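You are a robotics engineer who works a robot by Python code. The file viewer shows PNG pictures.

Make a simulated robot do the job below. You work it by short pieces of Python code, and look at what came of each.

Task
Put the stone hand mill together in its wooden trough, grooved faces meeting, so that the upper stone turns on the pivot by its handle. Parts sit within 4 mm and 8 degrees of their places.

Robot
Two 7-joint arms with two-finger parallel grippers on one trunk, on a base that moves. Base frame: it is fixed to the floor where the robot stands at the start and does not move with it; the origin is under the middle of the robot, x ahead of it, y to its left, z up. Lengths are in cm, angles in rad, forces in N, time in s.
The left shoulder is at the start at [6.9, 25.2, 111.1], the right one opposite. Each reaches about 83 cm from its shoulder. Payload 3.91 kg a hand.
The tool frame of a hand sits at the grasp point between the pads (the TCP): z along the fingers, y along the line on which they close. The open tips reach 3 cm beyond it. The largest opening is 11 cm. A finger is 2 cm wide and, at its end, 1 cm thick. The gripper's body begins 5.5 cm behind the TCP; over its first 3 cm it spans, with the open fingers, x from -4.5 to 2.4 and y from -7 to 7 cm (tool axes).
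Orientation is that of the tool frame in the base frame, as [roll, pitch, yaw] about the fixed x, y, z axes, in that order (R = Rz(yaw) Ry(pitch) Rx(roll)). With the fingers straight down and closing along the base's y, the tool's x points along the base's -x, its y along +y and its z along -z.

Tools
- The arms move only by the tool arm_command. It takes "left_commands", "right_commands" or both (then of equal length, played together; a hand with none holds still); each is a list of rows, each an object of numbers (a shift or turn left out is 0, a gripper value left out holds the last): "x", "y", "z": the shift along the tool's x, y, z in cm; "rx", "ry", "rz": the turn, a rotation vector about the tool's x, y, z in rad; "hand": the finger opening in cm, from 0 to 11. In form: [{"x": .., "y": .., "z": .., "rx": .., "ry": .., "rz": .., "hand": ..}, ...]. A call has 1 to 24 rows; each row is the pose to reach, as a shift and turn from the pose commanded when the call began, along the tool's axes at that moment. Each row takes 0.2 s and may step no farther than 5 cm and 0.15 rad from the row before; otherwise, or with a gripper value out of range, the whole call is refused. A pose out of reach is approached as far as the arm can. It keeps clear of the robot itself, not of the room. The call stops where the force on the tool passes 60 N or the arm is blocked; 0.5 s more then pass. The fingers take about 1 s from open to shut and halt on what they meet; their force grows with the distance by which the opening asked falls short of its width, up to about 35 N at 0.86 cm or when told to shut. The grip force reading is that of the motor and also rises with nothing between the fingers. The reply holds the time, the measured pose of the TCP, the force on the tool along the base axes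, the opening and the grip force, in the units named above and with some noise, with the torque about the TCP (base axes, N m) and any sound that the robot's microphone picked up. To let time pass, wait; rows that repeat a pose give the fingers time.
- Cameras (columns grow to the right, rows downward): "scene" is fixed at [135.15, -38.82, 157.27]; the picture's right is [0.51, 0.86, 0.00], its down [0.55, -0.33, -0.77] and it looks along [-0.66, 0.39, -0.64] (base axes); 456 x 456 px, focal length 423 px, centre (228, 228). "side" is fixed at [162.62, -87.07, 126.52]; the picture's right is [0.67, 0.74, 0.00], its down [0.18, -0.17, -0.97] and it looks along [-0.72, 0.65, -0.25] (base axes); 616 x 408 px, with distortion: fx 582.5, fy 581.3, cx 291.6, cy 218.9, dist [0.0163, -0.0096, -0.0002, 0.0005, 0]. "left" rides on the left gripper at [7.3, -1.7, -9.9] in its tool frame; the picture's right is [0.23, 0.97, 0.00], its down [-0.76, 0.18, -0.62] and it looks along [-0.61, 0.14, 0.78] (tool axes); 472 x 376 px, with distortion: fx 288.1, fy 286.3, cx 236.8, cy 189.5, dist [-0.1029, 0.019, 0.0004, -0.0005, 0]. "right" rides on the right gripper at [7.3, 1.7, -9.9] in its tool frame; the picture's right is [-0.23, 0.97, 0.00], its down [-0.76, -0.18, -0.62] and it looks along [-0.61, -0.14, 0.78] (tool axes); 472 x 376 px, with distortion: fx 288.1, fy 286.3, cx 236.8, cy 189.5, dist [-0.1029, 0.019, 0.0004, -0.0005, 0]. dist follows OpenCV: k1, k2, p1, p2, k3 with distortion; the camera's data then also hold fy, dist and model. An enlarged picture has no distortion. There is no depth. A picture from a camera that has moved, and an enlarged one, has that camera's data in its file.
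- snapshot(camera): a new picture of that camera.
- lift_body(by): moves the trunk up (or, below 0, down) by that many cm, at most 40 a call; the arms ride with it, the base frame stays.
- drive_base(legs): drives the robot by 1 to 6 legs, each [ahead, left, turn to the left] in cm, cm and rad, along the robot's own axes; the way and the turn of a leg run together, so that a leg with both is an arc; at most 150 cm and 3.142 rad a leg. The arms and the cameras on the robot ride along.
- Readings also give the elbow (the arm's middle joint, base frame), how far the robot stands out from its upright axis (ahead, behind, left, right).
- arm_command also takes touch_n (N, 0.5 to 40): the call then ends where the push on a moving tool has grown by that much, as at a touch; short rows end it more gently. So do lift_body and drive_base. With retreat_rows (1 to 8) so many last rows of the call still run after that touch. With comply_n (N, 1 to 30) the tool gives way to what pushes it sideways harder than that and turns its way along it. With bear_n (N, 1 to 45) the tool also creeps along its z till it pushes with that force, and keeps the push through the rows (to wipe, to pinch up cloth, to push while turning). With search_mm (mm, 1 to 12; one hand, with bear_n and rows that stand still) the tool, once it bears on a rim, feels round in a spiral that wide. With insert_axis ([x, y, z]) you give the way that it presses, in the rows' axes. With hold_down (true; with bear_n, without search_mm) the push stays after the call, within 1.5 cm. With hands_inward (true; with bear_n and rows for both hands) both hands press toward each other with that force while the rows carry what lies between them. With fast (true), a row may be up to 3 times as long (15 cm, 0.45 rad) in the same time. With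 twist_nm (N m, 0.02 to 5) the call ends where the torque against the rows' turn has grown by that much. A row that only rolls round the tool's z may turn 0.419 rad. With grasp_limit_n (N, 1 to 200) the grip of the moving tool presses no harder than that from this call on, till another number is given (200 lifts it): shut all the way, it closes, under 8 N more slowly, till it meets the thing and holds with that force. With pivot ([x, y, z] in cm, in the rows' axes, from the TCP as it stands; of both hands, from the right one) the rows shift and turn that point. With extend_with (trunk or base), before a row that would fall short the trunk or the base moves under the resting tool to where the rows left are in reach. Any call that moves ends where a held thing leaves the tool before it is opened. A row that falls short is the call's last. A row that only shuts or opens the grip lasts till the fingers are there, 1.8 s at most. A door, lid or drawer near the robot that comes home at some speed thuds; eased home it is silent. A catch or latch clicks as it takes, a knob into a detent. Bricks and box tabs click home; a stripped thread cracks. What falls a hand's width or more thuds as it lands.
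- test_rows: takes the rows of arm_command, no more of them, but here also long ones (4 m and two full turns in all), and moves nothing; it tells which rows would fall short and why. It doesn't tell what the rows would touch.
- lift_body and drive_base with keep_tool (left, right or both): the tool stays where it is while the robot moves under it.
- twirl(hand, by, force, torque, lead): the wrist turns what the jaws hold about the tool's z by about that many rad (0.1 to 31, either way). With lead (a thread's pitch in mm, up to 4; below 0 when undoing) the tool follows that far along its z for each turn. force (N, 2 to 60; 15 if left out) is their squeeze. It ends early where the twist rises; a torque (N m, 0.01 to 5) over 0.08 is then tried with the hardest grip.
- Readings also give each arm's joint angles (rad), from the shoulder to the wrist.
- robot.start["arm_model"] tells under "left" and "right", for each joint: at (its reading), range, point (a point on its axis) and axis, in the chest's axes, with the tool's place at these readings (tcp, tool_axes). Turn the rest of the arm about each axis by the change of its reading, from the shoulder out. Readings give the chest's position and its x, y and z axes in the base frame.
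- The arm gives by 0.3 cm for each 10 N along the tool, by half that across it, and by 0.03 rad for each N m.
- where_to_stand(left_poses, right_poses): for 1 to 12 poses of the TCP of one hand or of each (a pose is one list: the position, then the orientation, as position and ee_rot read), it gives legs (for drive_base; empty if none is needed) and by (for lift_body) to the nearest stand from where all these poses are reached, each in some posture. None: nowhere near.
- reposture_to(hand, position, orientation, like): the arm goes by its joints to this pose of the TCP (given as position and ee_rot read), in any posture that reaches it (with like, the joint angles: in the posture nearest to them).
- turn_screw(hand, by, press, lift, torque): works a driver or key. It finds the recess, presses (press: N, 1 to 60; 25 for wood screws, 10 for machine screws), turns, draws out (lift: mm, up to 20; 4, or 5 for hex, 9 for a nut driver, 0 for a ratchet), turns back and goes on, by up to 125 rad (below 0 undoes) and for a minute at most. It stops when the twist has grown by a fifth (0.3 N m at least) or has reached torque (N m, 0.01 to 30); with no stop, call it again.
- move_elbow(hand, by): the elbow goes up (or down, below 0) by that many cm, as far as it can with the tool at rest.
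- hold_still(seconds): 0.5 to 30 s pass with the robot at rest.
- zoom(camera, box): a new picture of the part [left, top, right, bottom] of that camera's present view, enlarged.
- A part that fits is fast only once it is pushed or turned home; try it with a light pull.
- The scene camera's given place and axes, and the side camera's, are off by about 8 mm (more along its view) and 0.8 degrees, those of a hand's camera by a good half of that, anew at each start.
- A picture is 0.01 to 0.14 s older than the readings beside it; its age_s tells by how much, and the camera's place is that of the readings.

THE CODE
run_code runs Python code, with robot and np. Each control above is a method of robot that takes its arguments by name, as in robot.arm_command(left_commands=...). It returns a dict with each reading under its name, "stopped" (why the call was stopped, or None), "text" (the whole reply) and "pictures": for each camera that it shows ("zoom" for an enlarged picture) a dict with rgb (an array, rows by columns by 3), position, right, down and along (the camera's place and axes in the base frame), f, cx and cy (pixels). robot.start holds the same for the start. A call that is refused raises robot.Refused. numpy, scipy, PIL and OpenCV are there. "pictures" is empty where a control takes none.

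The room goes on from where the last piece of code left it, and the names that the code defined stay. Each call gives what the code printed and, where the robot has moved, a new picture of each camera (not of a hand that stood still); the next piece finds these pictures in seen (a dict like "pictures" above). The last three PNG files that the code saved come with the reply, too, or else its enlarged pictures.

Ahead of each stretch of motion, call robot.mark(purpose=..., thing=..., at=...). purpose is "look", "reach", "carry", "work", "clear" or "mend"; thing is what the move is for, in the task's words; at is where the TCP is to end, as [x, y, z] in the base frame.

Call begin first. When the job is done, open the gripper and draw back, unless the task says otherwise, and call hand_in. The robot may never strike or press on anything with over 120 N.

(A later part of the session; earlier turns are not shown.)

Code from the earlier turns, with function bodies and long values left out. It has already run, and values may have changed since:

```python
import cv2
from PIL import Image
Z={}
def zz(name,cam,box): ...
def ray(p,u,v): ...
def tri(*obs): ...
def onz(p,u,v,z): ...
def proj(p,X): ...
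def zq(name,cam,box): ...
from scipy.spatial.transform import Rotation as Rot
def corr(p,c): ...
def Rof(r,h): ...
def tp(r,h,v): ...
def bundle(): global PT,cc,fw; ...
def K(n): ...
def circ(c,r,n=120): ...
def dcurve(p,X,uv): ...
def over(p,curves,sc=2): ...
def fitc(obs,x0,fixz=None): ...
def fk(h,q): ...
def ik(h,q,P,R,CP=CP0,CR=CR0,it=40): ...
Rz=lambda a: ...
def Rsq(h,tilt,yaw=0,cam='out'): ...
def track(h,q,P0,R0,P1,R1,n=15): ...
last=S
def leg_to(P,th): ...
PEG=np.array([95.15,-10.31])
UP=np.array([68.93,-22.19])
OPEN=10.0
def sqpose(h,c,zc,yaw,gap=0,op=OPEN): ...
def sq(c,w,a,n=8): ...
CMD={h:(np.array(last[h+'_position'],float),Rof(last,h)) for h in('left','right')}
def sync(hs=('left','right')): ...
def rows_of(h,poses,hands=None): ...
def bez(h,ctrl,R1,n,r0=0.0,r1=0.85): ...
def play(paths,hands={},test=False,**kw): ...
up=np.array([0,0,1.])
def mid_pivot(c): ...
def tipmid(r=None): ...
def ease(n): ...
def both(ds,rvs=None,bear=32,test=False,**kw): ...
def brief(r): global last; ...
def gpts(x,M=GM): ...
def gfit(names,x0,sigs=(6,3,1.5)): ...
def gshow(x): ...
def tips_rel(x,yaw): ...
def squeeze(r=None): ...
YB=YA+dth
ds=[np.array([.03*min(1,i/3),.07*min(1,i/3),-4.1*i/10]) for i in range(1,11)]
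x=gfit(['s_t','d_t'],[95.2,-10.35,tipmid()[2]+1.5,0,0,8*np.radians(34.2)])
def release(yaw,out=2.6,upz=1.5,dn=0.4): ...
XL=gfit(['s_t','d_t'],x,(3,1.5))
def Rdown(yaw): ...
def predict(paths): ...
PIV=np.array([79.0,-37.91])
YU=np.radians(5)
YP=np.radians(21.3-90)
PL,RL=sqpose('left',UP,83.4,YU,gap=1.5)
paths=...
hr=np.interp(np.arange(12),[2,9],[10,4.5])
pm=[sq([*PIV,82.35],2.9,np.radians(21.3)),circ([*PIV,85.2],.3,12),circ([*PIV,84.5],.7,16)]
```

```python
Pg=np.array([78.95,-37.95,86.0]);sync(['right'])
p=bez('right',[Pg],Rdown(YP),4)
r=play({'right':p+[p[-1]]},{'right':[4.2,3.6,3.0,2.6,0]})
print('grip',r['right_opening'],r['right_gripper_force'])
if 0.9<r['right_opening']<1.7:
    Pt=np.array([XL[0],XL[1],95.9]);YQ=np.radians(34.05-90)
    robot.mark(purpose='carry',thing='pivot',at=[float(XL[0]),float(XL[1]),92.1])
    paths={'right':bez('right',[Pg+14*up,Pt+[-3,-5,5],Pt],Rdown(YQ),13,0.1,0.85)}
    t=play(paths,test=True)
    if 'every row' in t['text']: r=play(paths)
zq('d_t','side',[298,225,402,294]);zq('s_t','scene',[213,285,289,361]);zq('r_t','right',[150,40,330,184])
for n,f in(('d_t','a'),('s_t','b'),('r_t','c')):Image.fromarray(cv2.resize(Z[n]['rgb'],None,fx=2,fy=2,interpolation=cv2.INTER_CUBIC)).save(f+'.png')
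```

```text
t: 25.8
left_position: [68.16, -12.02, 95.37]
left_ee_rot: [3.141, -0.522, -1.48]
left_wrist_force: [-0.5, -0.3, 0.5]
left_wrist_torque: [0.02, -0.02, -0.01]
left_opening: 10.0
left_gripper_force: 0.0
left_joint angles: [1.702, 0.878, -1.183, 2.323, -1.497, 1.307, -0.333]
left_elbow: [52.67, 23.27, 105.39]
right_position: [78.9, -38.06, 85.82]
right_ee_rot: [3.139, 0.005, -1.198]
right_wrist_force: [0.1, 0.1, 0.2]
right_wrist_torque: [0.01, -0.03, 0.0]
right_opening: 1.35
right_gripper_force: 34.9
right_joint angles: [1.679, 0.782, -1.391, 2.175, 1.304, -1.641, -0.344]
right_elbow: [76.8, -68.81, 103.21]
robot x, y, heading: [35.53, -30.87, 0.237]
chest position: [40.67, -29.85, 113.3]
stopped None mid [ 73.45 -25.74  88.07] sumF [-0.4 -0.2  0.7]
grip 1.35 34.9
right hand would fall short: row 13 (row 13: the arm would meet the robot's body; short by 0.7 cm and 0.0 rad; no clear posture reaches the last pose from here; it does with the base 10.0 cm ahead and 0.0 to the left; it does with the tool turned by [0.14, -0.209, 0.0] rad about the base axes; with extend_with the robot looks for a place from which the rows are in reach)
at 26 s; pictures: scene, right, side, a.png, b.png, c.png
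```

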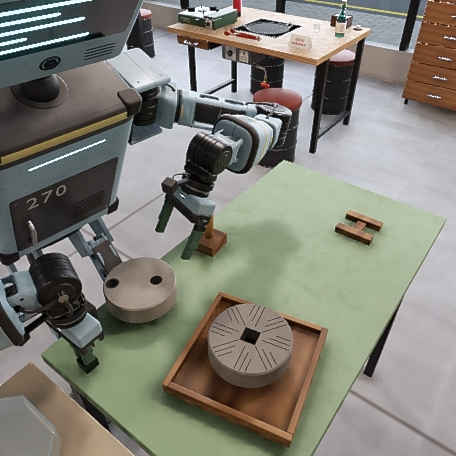

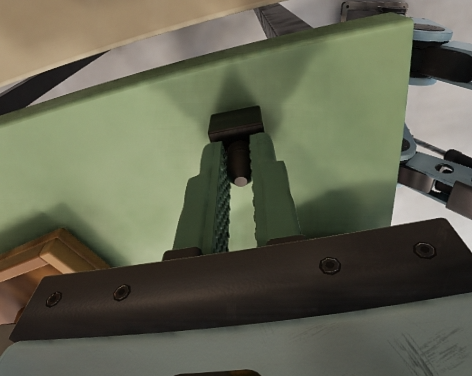

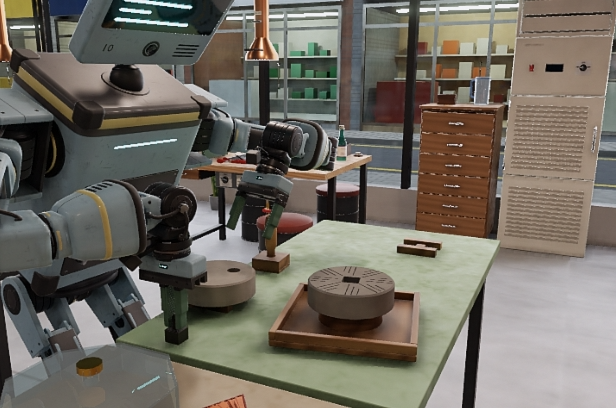

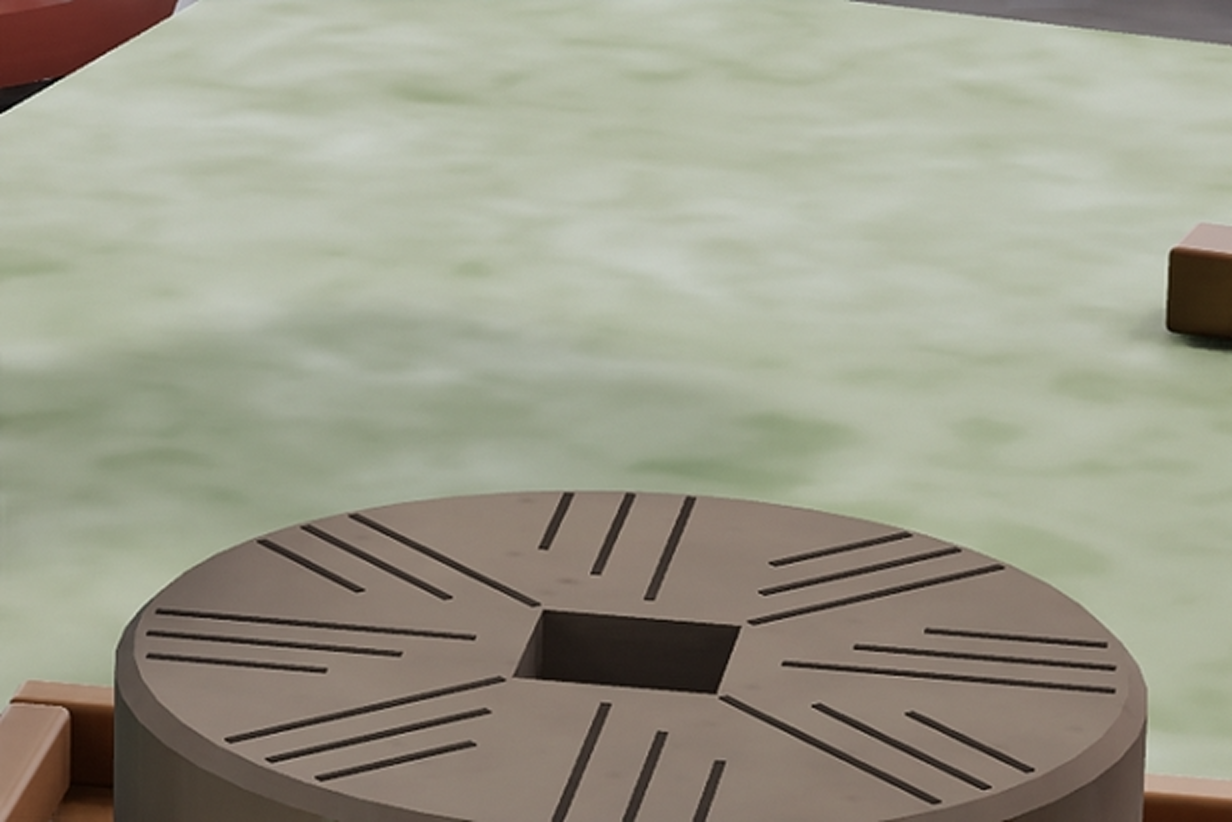

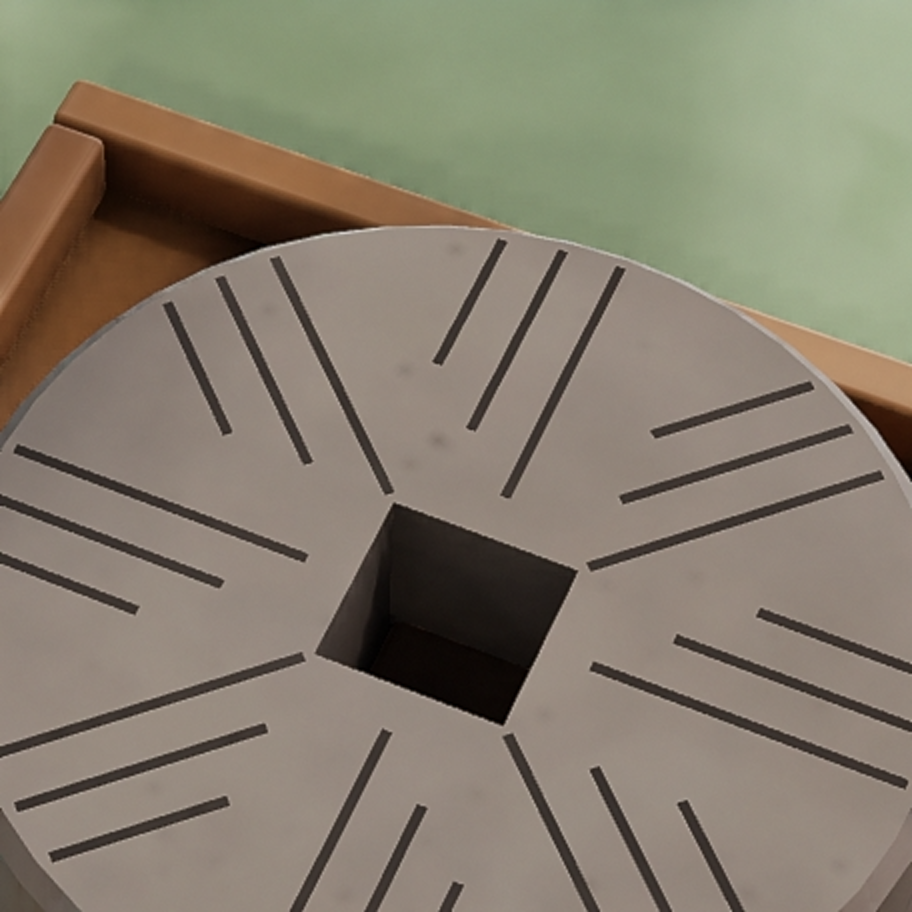

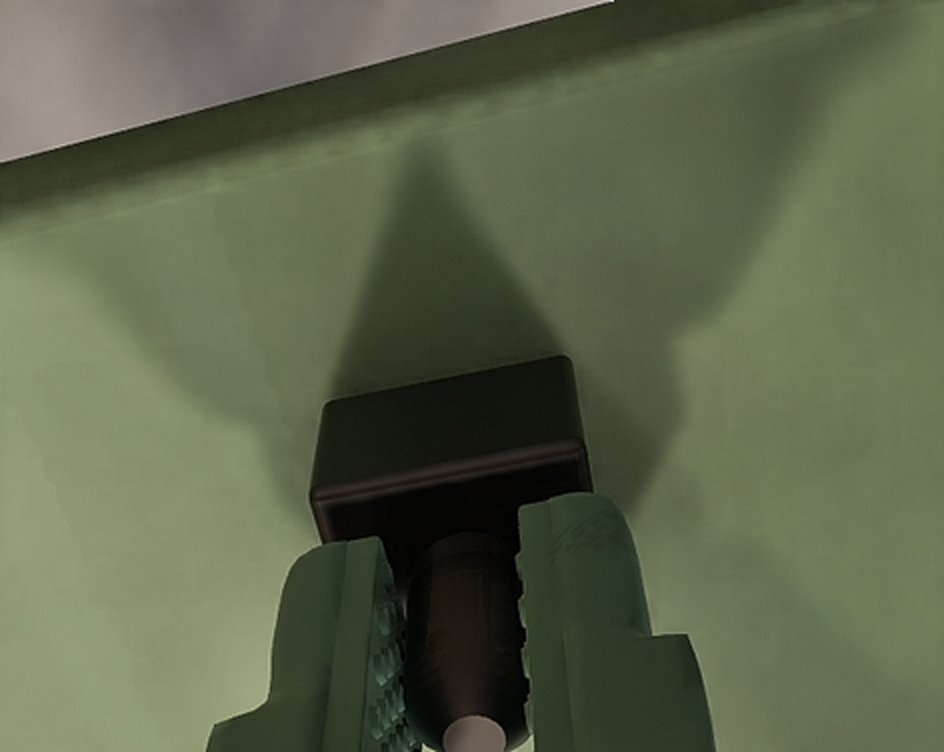

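```python
bx,by,bh=last['robot x, y, heading'];b0=np.array([bx,by,0]);dth=0.08;b1=b0+Rz(bh)@[3,0,0]
def back(P): return b0+Rz(-dth)@(np.array(P)-b1)
Pt=back([XL[0],XL[1],96.8]);print(Pt)
paths={'right':bez('right',[Pg+13*up,Pt+[-3,-5,3],Pt],Rdown(YQ-dth),12,0.1,0.85)}
play({'right':paths['right']+[(back([XL[0]+.7,XL[1]+.7,z]),Rdown(YQ-dth)) for z in(95,93,91.5)]},test=True)
for p in paths['right']:print(p[0])
```

```text
[ 93.61 -15.64  96.8 ]
every row is in reach
[ 79.   -37.88  87.39]
[ 79.26 -37.48  89.47]
[ 79.97 -36.44  91.89]
[ 81.2  -34.6   94.16]
[ 82.85 -32.13  95.96]
[ 84.74 -29.3   97.21]
[ 86.71 -26.33  97.93]
[ 88.62 -23.43  98.23]
[ 90.36 -20.77  98.17]
[ 91.83 -18.49  97.84]
[ 92.94 -16.74  97.32]
[ 93.61 -15.64  96.8 ]
at 26 s; pictures: scene, side
```

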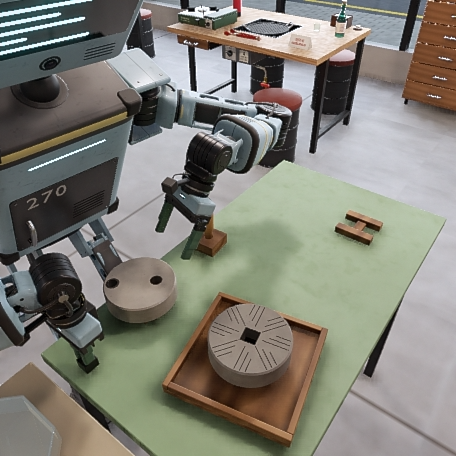

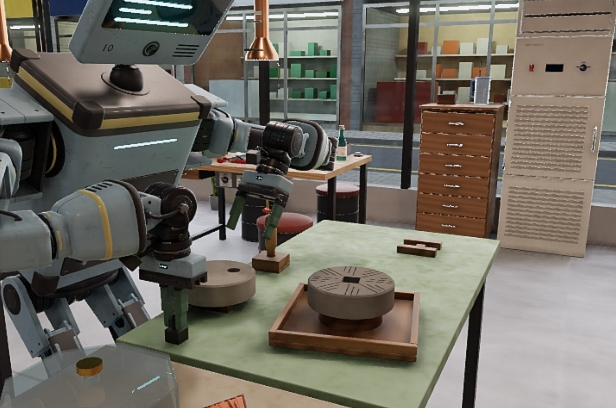

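```python
ZG=last['right_position'][2]
robot.mark(purpose='carry',thing='pivot',at=[float(XL[0]),float(XL[1]),92.0])
r=play(paths)
r=robot.drive_base(legs=[leg_to(b1[:2],bh+dth)]);brief(r);sync()
zq('d_t','side',[298,225,402,294]);zq('s_t','scene',[213,285,289,361]);zq('r_t','right',[150,40,330,184])
pb=tp(last,'right',[0,0,ZG-80.05]);print(pb)
pm=[sq(pb,2.9,last['right_ee_rot'][2]),sq(XL[:3],3.16,XL[5]/8)]
for n,f in(('d_t','a'),('s_t','b'),('r_t','c')):Image.fromarray(over(K(n),pm)).save(f+'.png')
```

```text
t: 28.7
left_position: [68.17, -12.04, 95.37]
left_ee_rot: [3.141, -0.522, -1.48]
left_wrist_force: [-0.4, 0.2, 0.5]
left_wrist_torque: [0.01, 0.01, 0.0]
left_opening: 10.0
left_gripper_force: 0.0
left_joint angles: [1.702, 0.878, -1.183, 2.323, -1.497, 1.307, -0.333]
left_elbow: [52.47, 23.52, 105.14]
right_position: [93.57, -15.87, 96.72]
right_ee_rot: [3.141, 0.002, -1.065]
right_wrist_force: [-0.6, -0.1, -1.9]
right_wrist_torque: [0.02, 0.0, 0.03]
right_opening: 1.34
right_gripper_force: 34.8
right_joint angles: [2.03, 0.005, -1.388, 0.986, 1.447, -1.707, -0.866]
right_elbow: [80.02, -43.16, 111.69]
robot x, y, heading: [35.53, -30.87, 0.237]
chest position: [40.68, -29.86, 113.31]
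stopped None mid [ 80.74 -14.68  93.52] sumF [-1.   0.1 -1.4]
t: 29.9
left_position: [69.46, -9.0, 95.36]
left_ee_rot: [3.14, -0.523, -1.402]
left_wrist_force: [0.8, 0.1, -0.3]
left_wrist_torque: [-0.02, 0.0, -0.02]
left_opening: 10.0
left_gripper_force: 0.0
left_joint angles: [1.702, 0.878, -1.183, 2.323, -1.497, 1.307, -0.333]
left_elbow: [50.76, 25.31, 105.06]
right_position: [95.22, -10.63, 96.6]
right_ee_rot: [3.14, 0.002, -0.984]
right_wrist_force: [0.3, 0.2, -2.0]
right_wrist_torque: [-0.03, -0.01, -0.02]
right_opening: 1.34
right_gripper_force: 35.0
right_joint angles: [2.03, 0.005, -1.388, 0.988, 1.447, -1.707, -0.864]
right_elbow: [83.64, -38.84, 112.02]
robot x, y, heading: [38.59, -30.47, 0.323]
chest position: [43.54, -28.84, 113.3]
stopped None mid [ 82.26 -10.56  93.45] sumF [ 1.1  0.3 -2.3]
[ 95.21 -10.63  90.83]
at 30 s; pictures: scene, right, left, side, a.png, b.png, c.png
```

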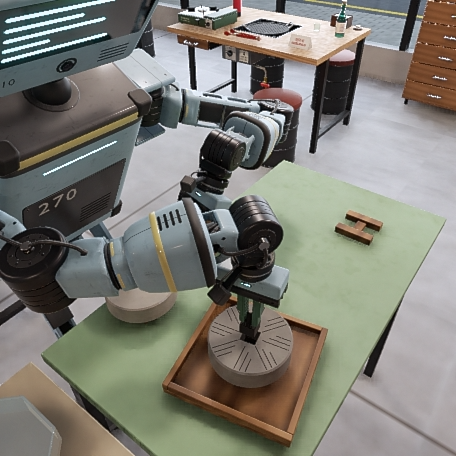

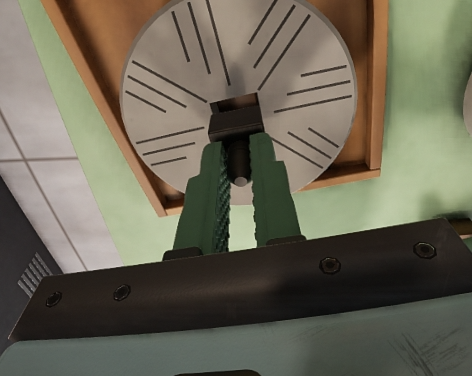

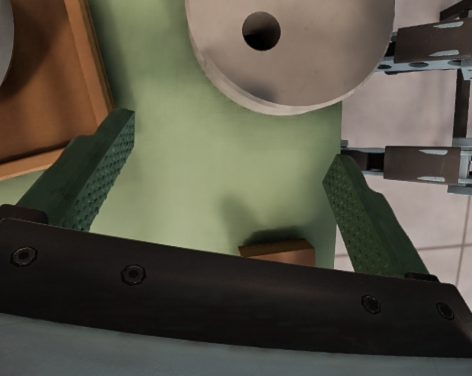

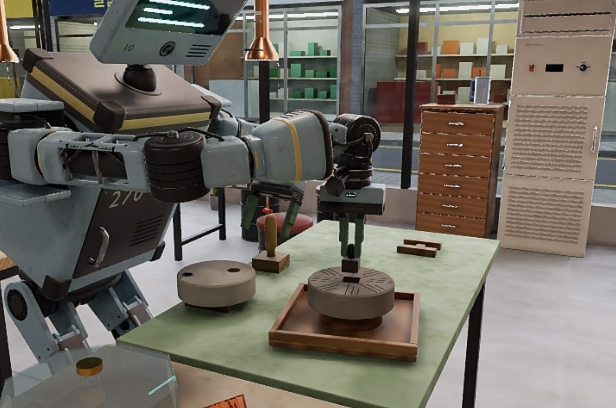

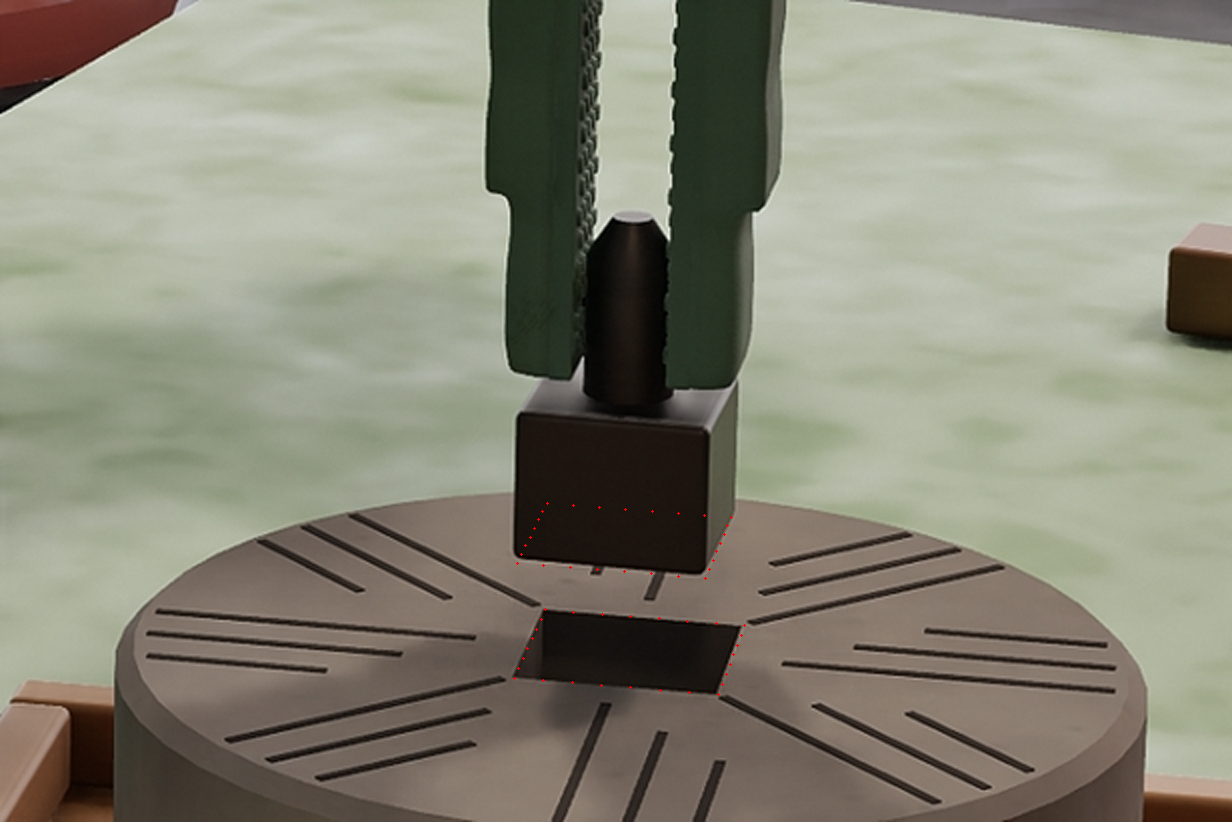

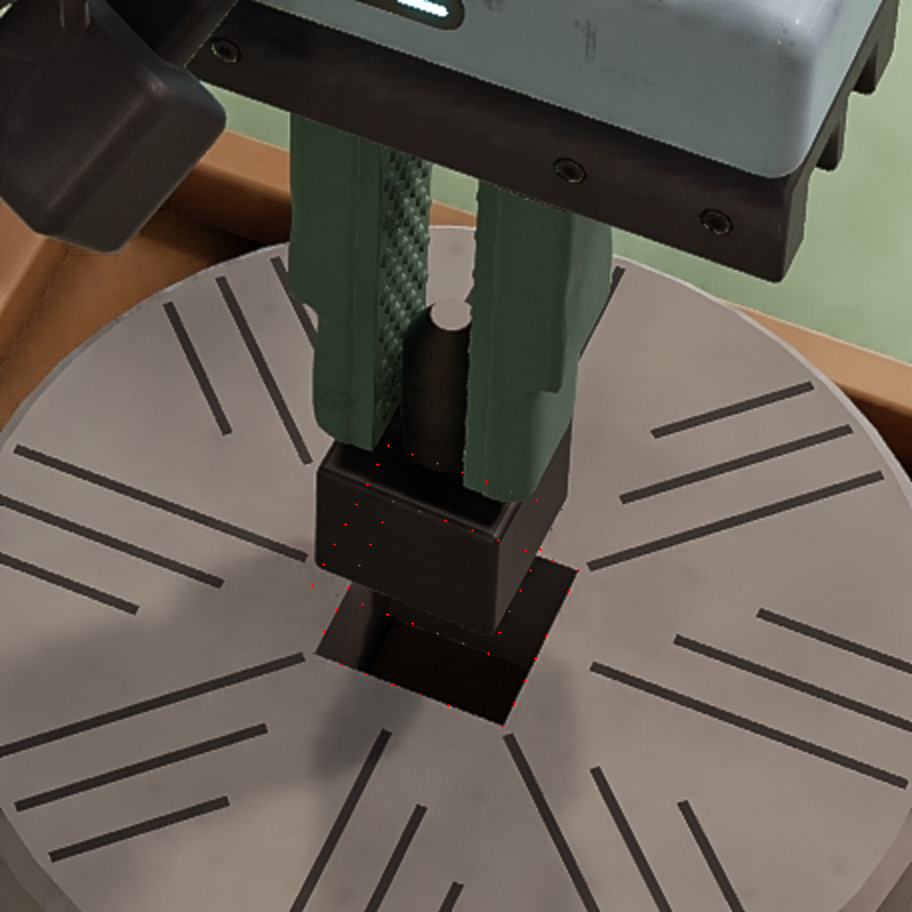

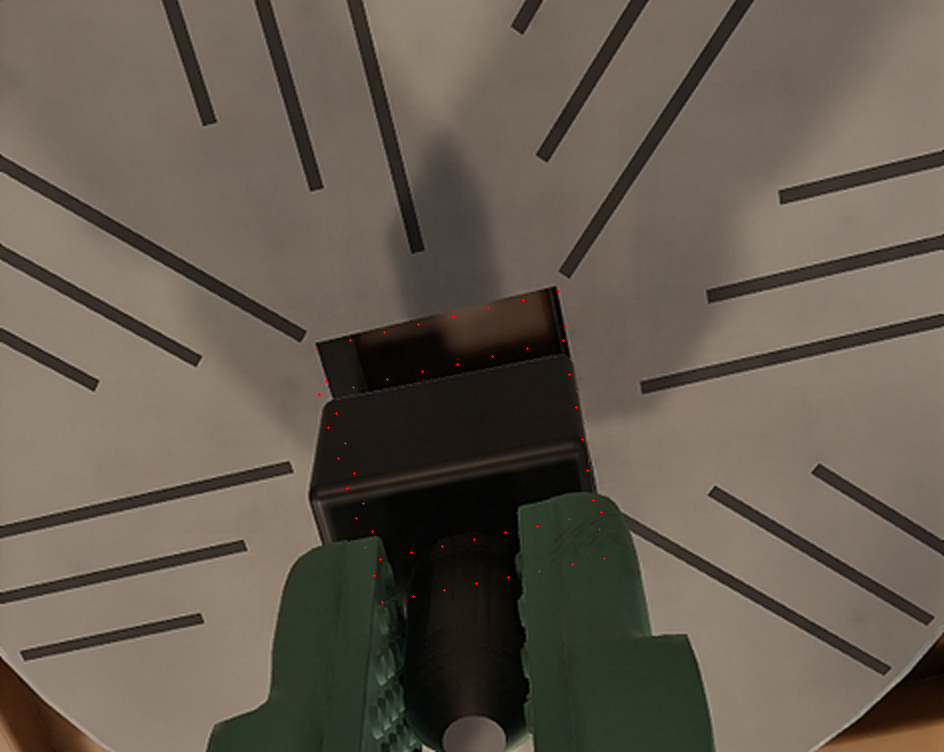

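```python
print('pin top',tri((K('d_t'),632/2,217/2),(K('s_t'),451/2,314/2),(K('r_t'),473/2,742/2)),tri((K('d_t'),632/2,217/2),(K('s_t'),451/2,314/2)))
a=tri((K('d_t'),513/2,558/2),(K('s_t'),315/2,566/2),(K('r_t'),571/2,354/2))
b=tri((K('d_t'),706/2,576/2),(K('s_t'),495/2,637/2),(K('r_t'),324/2,402/2))
c=tri((K('d_t'),735/2,514/2),(K('s_t'),568/2,495/2))
print(a,b,c,(a[0]+c[0])/2,np.degrees(np.arctan2(*(b[0]-a[0])[1::-1])),np.linalg.norm(b[0]-a[0]),np.linalg.norm(b[0]-c[0]))
ha=tri((K('d_t'),513/2,677/2),(K('s_t'),315/2,653/2),(K('r_t'),557/2,286/2))[0]
hb=tri((K('d_t'),717/2,693/2),(K('s_t'),503/2,724/2),(K('r_t'),316/2,342/2))[0]
hc=tri((K('d_t'),741/2,626/2),(K('s_t'),578/2,571/2))[0]
print(ha,hb,hc,(ha+hc)/2,np.degrees(np.arctan2(*(hb-ha)[1::-1])),np.linalg.norm(hb-ha))
```

```text
pin top (array([ 95.08, -10.46,  95.99]), [np.float64(0.023901171880581308), np.float64(0.08619011853220865), np.float64(0.0765667398819777)]) (array([ 94.96, -10.36,  95.93]), [np.float64(0.004552580881139414), np.float64(0.004552580881158492)])
(array([ 94.6 , -12.48,  90.84]), [np.float64(0.02743820455777826), np.float64(0.07379301710174326), np.float64(0.05744881560896912)]) (array([ 97.09, -10.88,  90.81]), [np.float64(0.022085453155584016), np.float64(0.09440891113069413), np.float64(0.07877845970549208)]) (array([95.43, -8.34, 90.78]), [np.float64(0.020727153024536267), np.float64(0.020727153024554353)]) [ 95.02 -10.41  90.81] 32.851220780773815 2.9638414454741757 3.0292874864396153
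[ 94.74 -12.57  88.94] [ 97.34 -10.82  88.95] [95.54 -8.18 88.9 ] [ 95.14 -10.38  88.92] 33.97082083670886 3.1359718320968604
at 30 s; pictures: none, as the robot has not moved
```

```python
robot.mark(purpose='carry',thing='pivot',at=[95.3,-10.6,92.0])
P0,R0=CMD['right']
ps=[(P0+[.12*min(1,i/2),.04*min(1,i/2),-4.9*i/12],Rz(np.radians(1.0)*min(1,i/2))@R0) for i in range(1,13)]
r=play({'right':ps},touch_n=5);sync()
zq('d_t','side',[298,225,402,294]);zq('s_t','scene',[213,285,289,361]);zq('r_t','right',[150,40,330,184])
for n,f in(('d_t','a'),('s_t','b'),('r_t','c')):Image.fromarray(Z[n]['rgb']).save(f+'.png')
```

```text
t: 33.2
left_position: [69.47, -8.9, 95.51]
left_ee_rot: [-3.141, -0.523, -1.402]
left_wrist_force: [0.5, -0.5, 0.5]
left_wrist_torque: [0.0, -0.03, 0.04]
left_opening: 10.0
left_gripper_force: 0.0
left_joint angles: [1.702, 0.878, -1.183, 2.323, -1.497, 1.307, -0.333]
left_elbow: [50.76, 25.31, 105.06]
right_position: [95.12, -10.53, 92.17]
right_ee_rot: [3.14, 0.004, -0.973]
right_wrist_force: [-0.5, 1.0, 0.7]
right_wrist_torque: [0.02, 0.01, 0.0]
right_opening: 1.34
right_gripper_force: 34.4
right_joint angles: [1.955, 0.005, -1.41, 0.981, 1.398, -1.644, -0.89]
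right_elbow: [83.62, -39.13, 109.39]
robot x, y, heading: [38.6, -30.47, 0.323]
chest position: [43.41, -28.77, 113.27]
stopped in row 12 (right hand): the force on the tool changed by as much as was asked; the commanded pose now lies on the row's line, as far along as the tool got
stopped stopped in row 12 (right hand): the force on the tool changed by as much as was asked; the commanded pose now lies on the row's line, as far along as the tool got mid [ 82.21 -10.46  91.31] sumF [0.  0.5 1.2]
at 33 s; pictures: scene, right, side, a.png, b.png, c.png
```

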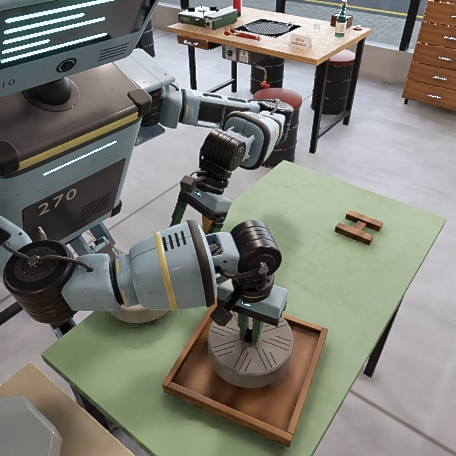

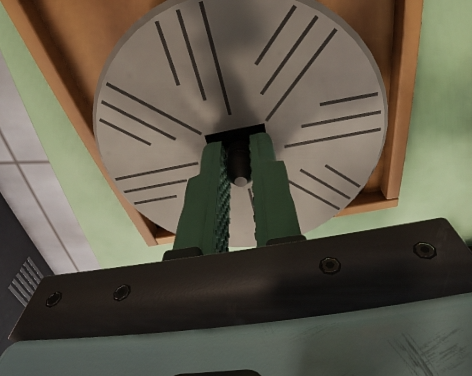

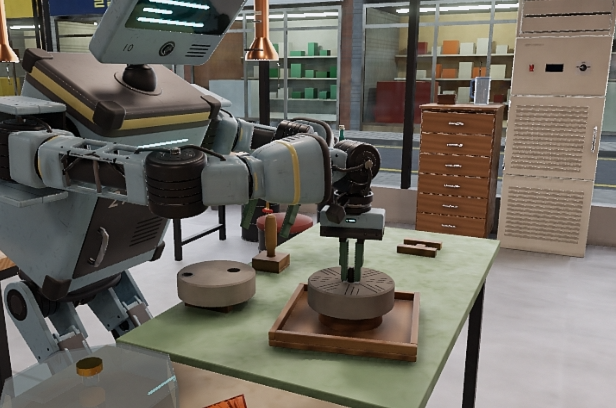

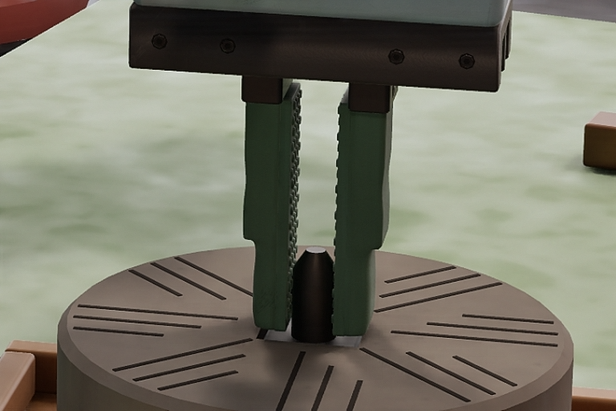

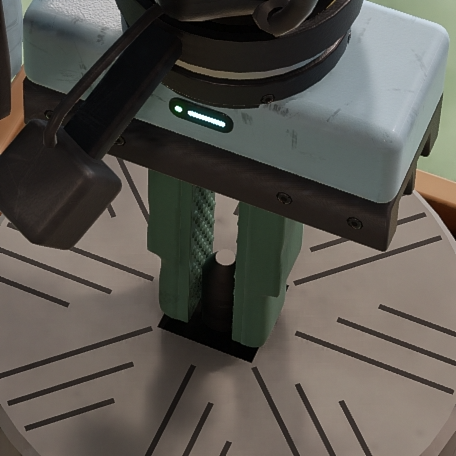

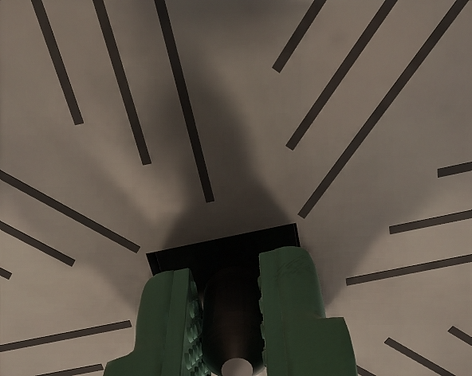

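```python
for yd in(5,10,15):
    YU=np.radians(yd);print(yd)
    PL,RL=sqpose('left',UP,83.8,YU,gap=.8);PR,RR=sqpose('right',UP,83.8,YU,gap=.8)
    P0,R0=CMD['right']
    pr=[(P0,R0)]+bez('right',[P0+8*up,P0+[-6,-22,6],PR+[3,-5,16],PR],RR,16,0.1,0.8)
    pl=[CMD['left']]*7+bez('left',[PL+[0,1,5],PL],RL,10)
    paths={'left':pl,'right':pr};hr=np.interp(np.arange(17),[0,3,10],[3.5,4,OPEN])
    predict(paths);play(paths,{'right':hr},test=True)
```

```text
5
left q [ 1.52  0.79 -1.35  2.3  -1.77  1.2  -0.38] err 0.0 elbow [51.68 23.11 99.88] wrist [ 67.28  -3.4  102.34] min forearm-handle 9.6
right q [ 1.35  0.96 -1.31  2.51  0.97 -1.22  0.22] err 0.145 elbow [ 77.01 -71.13  98.92] wrist [ 72.88 -40.61 101.04] min forearm-handle 40.5
right hand would fall short: row 13, 14, 15, 16, 17 (row 13: joint 4 at its end (1 is at the shoulder); short by 2.6 cm and 0.052 rad; the last pose is in reach with the trunk moved by 5.0 cm; with extend_with the robot looks for a place from which the rows are in reach)
10
left q [ 1.51  0.81 -1.36  2.35 -1.85  1.18 -0.25] err 0.0 elbow [50.98 23.41 99.75] wrist [ 65.65  -3.61 102.34] min forearm-handle 9.1
right q [ 1.36  0.96 -1.28  2.51  1.06 -1.2   0.08] err 0.065 elbow [ 77.17 -71.1   99.18] wrist [ 73.27 -40.59 101.78] min forearm-handle 40.5
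right hand would fall short: row 13, 14, 15, 16, 17 (row 13: joint 4 at its end (1 is at the shoulder); short by 0.9 cm and 0.017 rad; the last pose is in reach with the trunk moved by 5.0 cm; with extend_with the robot looks for a place from which the rows are in reach)
15
left q [ 1.49  0.82 -1.37  2.41 -1.93  1.18 -0.12] err 0.0 elbow [50.43 23.59 99.55] wrist [ 64.04  -3.97 102.34] min forearm-handle 8.8
right q [ 1.37  0.95 -1.26  2.5   1.15 -1.19 -0.06] err 0.0 elbow [ 77.4  -70.93  99.35] wrist [ 73.82 -40.41 102.34] min forearm-handle 40.5
right hand would fall short: row 14 (row 14: joint 4 at its end (1 is at the shoulder); short by 0.6 cm and 0.017 rad; another posture of the arm reaches the last pose; with extend_with the robot looks for a place from which the rows are in reach)
at 33 s; pictures: scene, side
```

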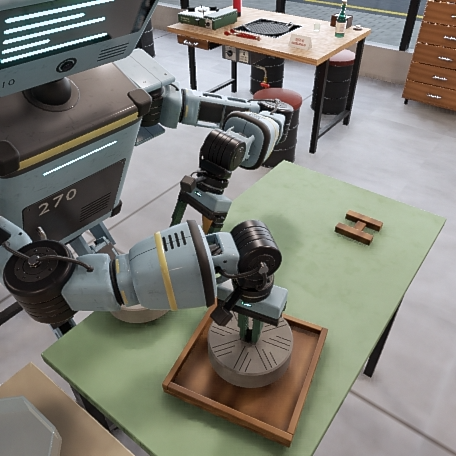

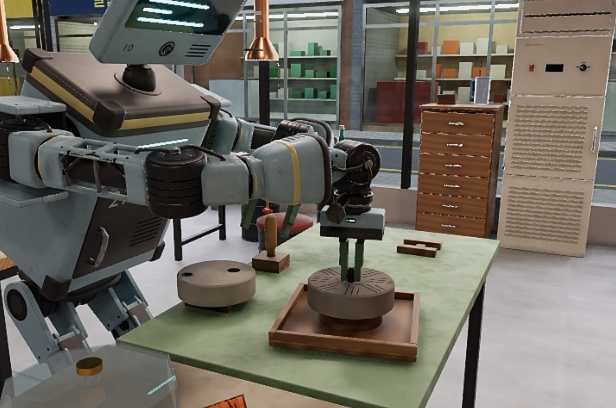

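```python
robot.mark(purpose='clear',thing='pivot',at=[95.1,-10.5,100.0])
r=robot.arm_command(right_commands=[{'hand':3.5}])
r=robot.lift_body(by=8);brief(r);sync();print(r['chest axes'],r['trunk travel left (down, up)'])
zq('d_t','side',[298,245,402,314]);zq('s_t','scene',[213,298,289,374])
for n,f in(('d_t','a'),('s_t','b')):Image.fromarray(cv2.resize(Z[n]['rgb'],None,fx=2,fy=2,interpolation=cv2.INTER_CUBIC)).save(f+'.png')
for yd in(10,18):
    YU=np.radians(yd);print(yd)
    PL,RL=sqpose('left',UP,83.8,YU,gap=.8);PR,RR=sqpose('right',UP,83.8,YU,gap=.8)
    P0,R0=CMD['right']
    pr=bez('right',[PR+[6,-5,15],PR],RR,14,0.0,0.8)
    pl=bez('left',[PL+[0,1.5,8],PL],RL,14)
    paths={'left':pl,'right':pr};hr=np.interp(np.arange(14),[0,7],[4,OPEN])
    predict(paths);play(paths,{'right':hr},test=True)
```

```text
t: 35.3
left_position: [69.45, -8.92, 103.33]
left_ee_rot: [3.136, -0.525, -1.4]
left_wrist_force: [0.2, -0.3, 0.2]
left_wrist_torque: [-0.01, 0.0, 0.07]
left_opening: 10.0
left_gripper_force: 0.0
left_joint angles: [1.316, 0.78, -0.967, 2.222, -1.567, 1.468, -0.41]
left_elbow: [48.81, 22.55, 109.44]
right_position: [95.07, -10.57, 99.93]
right_ee_rot: [3.137, 0.007, -0.973]
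right_wrist_force: [-0.9, 0.8, -0.1]
right_wrist_torque: [-0.01, 0.03, -0.01]
right_opening: 3.51
right_gripper_force: 0.0
right_joint angles: [1.62, -0.15, -0.974, 0.738, 0.927, -1.773, -1.108]
right_elbow: [78.18, -35.83, 114.58]
robot x, y, heading: [38.6, -30.47, 0.323]
chest position: [40.62, -29.71, 121.74]
stopped None mid [ 82.17 -10.49  99.11] sumF [-0.7  0.5  0.1]
[[0.9047, 0.2994, -0.3031], [-0.3142, 0.9494, -0.0001], [0.2877, 0.0953, 0.953]] [-46.8, 4.7]
10
left q [ 1.    0.73 -1.2   2.13 -1.99  1.2  -0.51] err 0.0 elbow [ 45.17  19.45 101.23] wrist [ 65.65  -3.61 102.33] min forearm-handle 9.0
right q [ 0.42  0.61 -0.62  2.31  0.85 -1.48 -0.47] err 0.0 elbow [ 61.1  -68.13  93.32] wrist [ 72.21 -40.77 102.34] min forearm-handle 43.2
every row is in reach
18
left q [ 0.95  0.76 -1.2   2.21 -2.12  1.18 -0.31] err 0.0 elbow [ 43.74  19.75 100.89] wrist [ 63.09  -4.25 102.34] min forearm-handle 8.8
right q [ 0.48  0.6  -0.62  2.24  0.95 -1.52 -0.62] err 0.0 elbow [ 62.79 -67.2   93.54] wrist [ 74.76 -40.14 102.34] min forearm-handle 43.2
every row is in reach
at 35 s; pictures: scene, right, left, side, a.png, b.png
```

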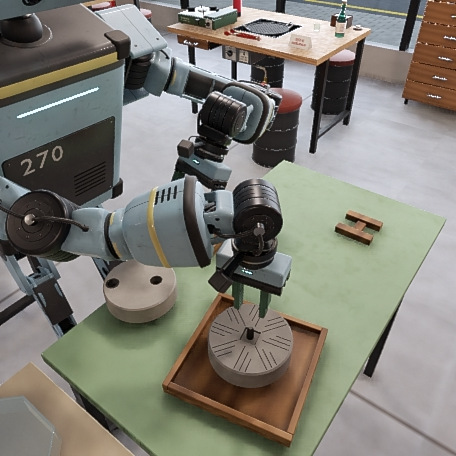

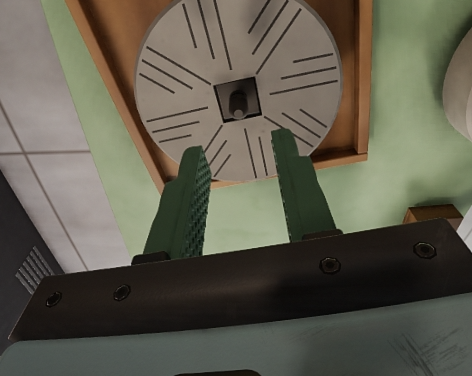

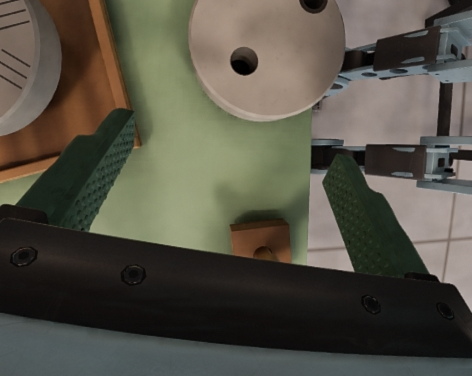

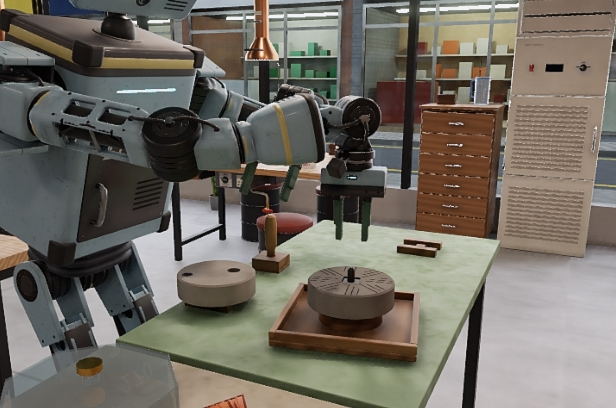

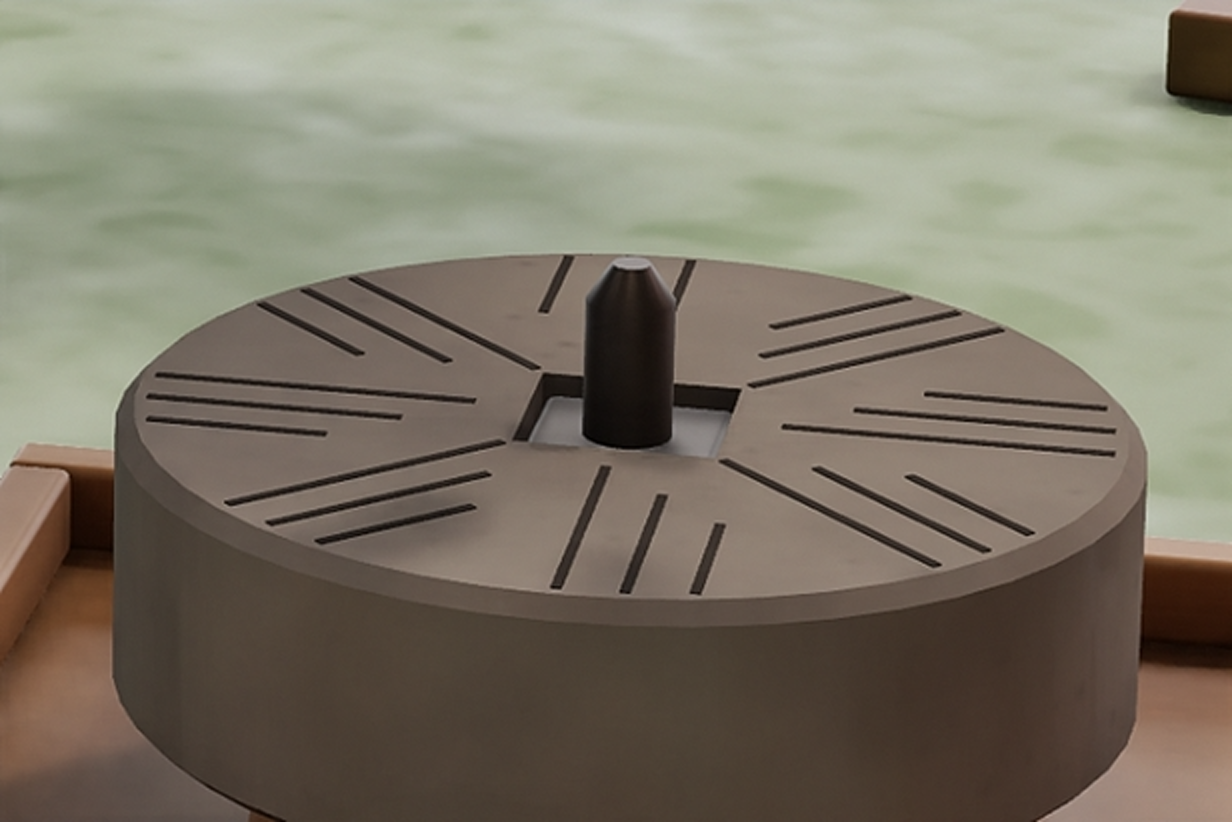

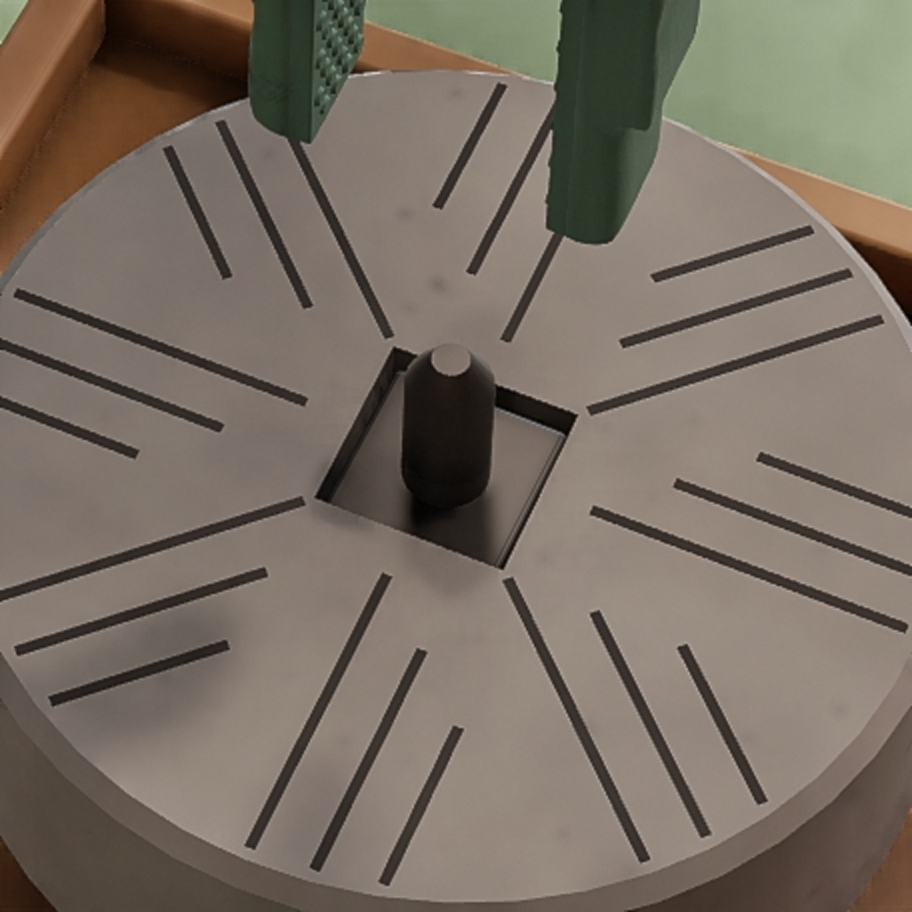

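```python
PIN,e=tri((K('d_t'),631/2,263/2),(K('s_t'),451/2,360/2));print('pin',PIN,e)
YU=np.radians(12)
PL,RL=sqpose('left',UP,83.8,YU,gap=.8);PR,RR=sqpose('right',UP,83.8,YU,gap=.8)
paths={'left':bez('left',[PL+[0,1.5,8],PL],RL,15),'right':bez('right',[PR+[6,-5,15],PR],RR,15,0.0,0.8)};hr=np.interp(np.arange(15),[0,7],[4,OPEN])
ext={h:paths[h]+[sqpose(h,c,z,YU,gap=-.8) for c,z in((UP,84),(UP,90),((UP+PEG)/2,96),(PEG,96),(PEG,91))] for h in paths}
t=play(ext,test=True)
if 'every row' in t['text']:
    robot.mark(purpose='reach',thing='upper stone',at=[float(v) for v in PR])
    r=play(paths,{'right':hr,'left':OPEN})
    zq('d_t','side',[140,170,330,340]);zq('s_t','scene',[70,190,240,360])
    for n,f in(('d_t','a'),('s_t','b')):Image.fromarray(Z[n]['rgb']).save(f+'.png')
```

```text
pin [ 95.16 -10.4   91.41] [np.float64(0.03321947802783473), np.float64(0.03321947802782965)]
every row is in reach
t: 38.6
left_position: [67.08, -13.11, 86.1]
left_ee_rot: [-3.141, -0.519, -1.359]
left_wrist_force: [0.0, 0.0, 0.5]
left_wrist_torque: [0.01, 0.02, -0.01]
left_opening: 10.0
left_gripper_force: 0.1
left_joint angles: [0.983, 0.731, -1.189, 2.147, -2.028, 1.204, -0.461]
left_elbow: [44.93, 19.47, 101.22]
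right_position: [70.9, -31.62, 86.08]
right_ee_rot: [-3.135, 0.522, -1.355]
right_wrist_force: [-0.1, -0.2, -1.0]
right_wrist_torque: [-0.01, -0.01, 0.01]
right_opening: 10.01
right_gripper_force: 0.0
right_joint angles: [0.656, 0.798, -0.899, 2.3, 0.946, -1.283, -0.347]
right_elbow: [67.12, -70.93, 98.68]
robot x, y, heading: [38.6, -30.47, 0.323]
chest position: [40.6, -29.73, 121.71]
stopped None mid [ 69.   -22.36  84.  ] sumF [-0.1 -0.2 -0.5]
at 39 s; pictures: scene, right, left, side, a.png, b.png
```

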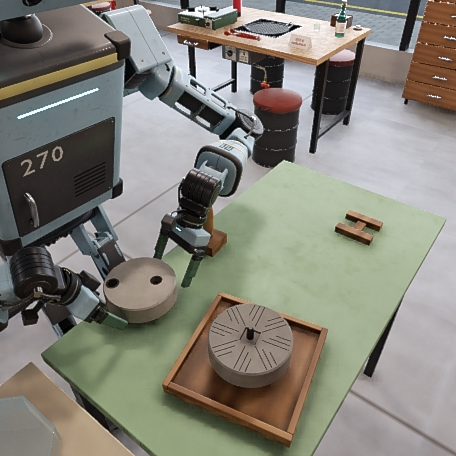

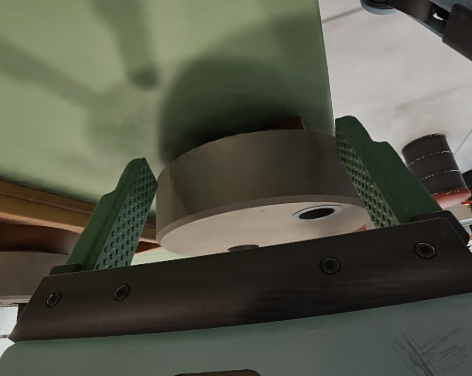

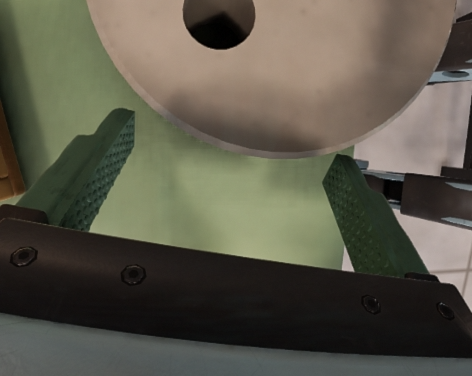

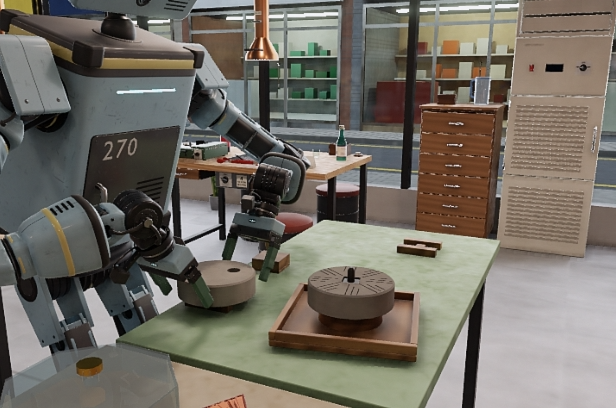

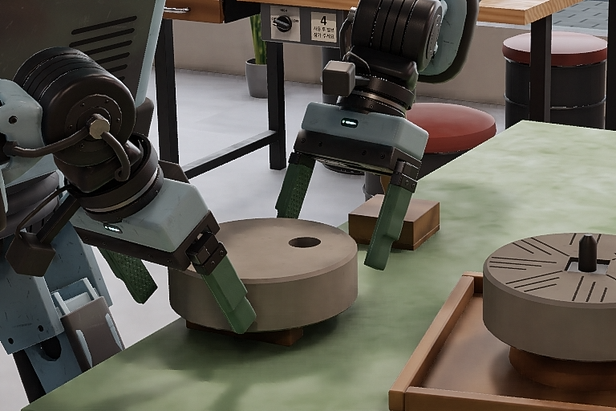

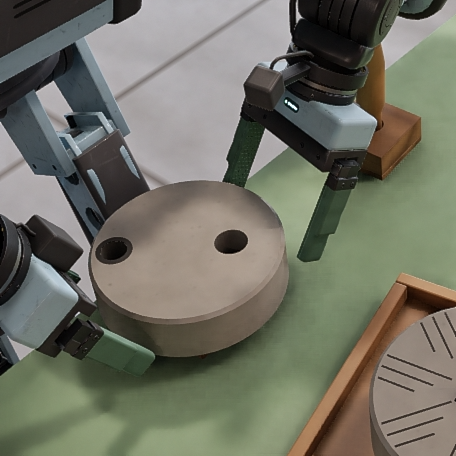

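```python
robot.mark(purpose='reach',thing='upper stone',at=[float(v) for v in sqpose('right',UP,83.8,YU)[0]])
r=robot.arm_command(left_commands=[{'z':0}]*7,right_commands=[{'z':0}]*7,bear_n=39,hands_inward=True,pivot=mid_pivot([*UP,84.1]));brief(r);print('squeeze',squeeze())
Z['l_u0']=r['pictures']['left']
def load(): return -(last['left_wrist_force'][2]+last['right_wrist_force'][2])
if squeeze()>33:
    robot.mark(purpose='carry',thing='upper stone',at=[float(v) for v in sqpose('right',PIN[:2],91,YU)[0]])
    r=both([2.2*e*up for e in ease(5)],bear=None);print('squeeze',squeeze(),load())
zq('d_t','side',[160,240,280,320]);zq('s_t','scene',[90,235,190,335])
for n,f in(('d_t','a'),('s_t','b'),('l_u0','c')):Image.fromarray(Z[n]['rgb']).save(f+'.png')
```

```text
t: 40.3
left_position: [67.2, -14.02, 86.1]
left_ee_rot: [3.135, -0.473, -1.366]
left_wrist_force: [-11.5, 37.0, 3.9]
left_mean force: [-7.2, 22.2, 2.25]
left_wrist_torque: [0.72, 0.27, -0.54]
left_opening: 10.25
left_gripper_force: 8.7
left_joint angles: [1.005, 0.679, -1.208, 2.136, -2.058, 1.271, -0.419]
left_elbow: [46.26, 18.08, 100.71]
right_position: [70.69, -30.37, 86.09]
right_ee_rot: [-3.138, 0.478, -1.351]
right_wrist_force: [5.5, -37.0, 5.5]
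right_mean force: [2.93, -20.32, 2.89]
right_wrist_torque: [-0.71, -0.19, 0.2]
right_opening: 10.23
right_gripper_force: 7.8
right_joint angles: [0.695, 0.735, -0.929, 2.286, 0.909, -1.361, -0.309]
right_elbow: [67.94, -68.78, 97.49]
robot x, y, heading: [38.6, -30.48, 0.323]
chest position: [40.5, -29.77, 121.7]
stopped None mid [ 68.92 -22.19  83.9 ] sumF [-6.   0.   9.4]
squeeze 37.958745806720174
Traceback (most recent call last):
  File "code38", line 4, in <module>
    Z['l_u0']=r['pictures']['left']
              ~~~~~~~~~~~~~^^^^^^^^
KeyError: 'left'
at 40 s; pictures: scene, right, left, side
```

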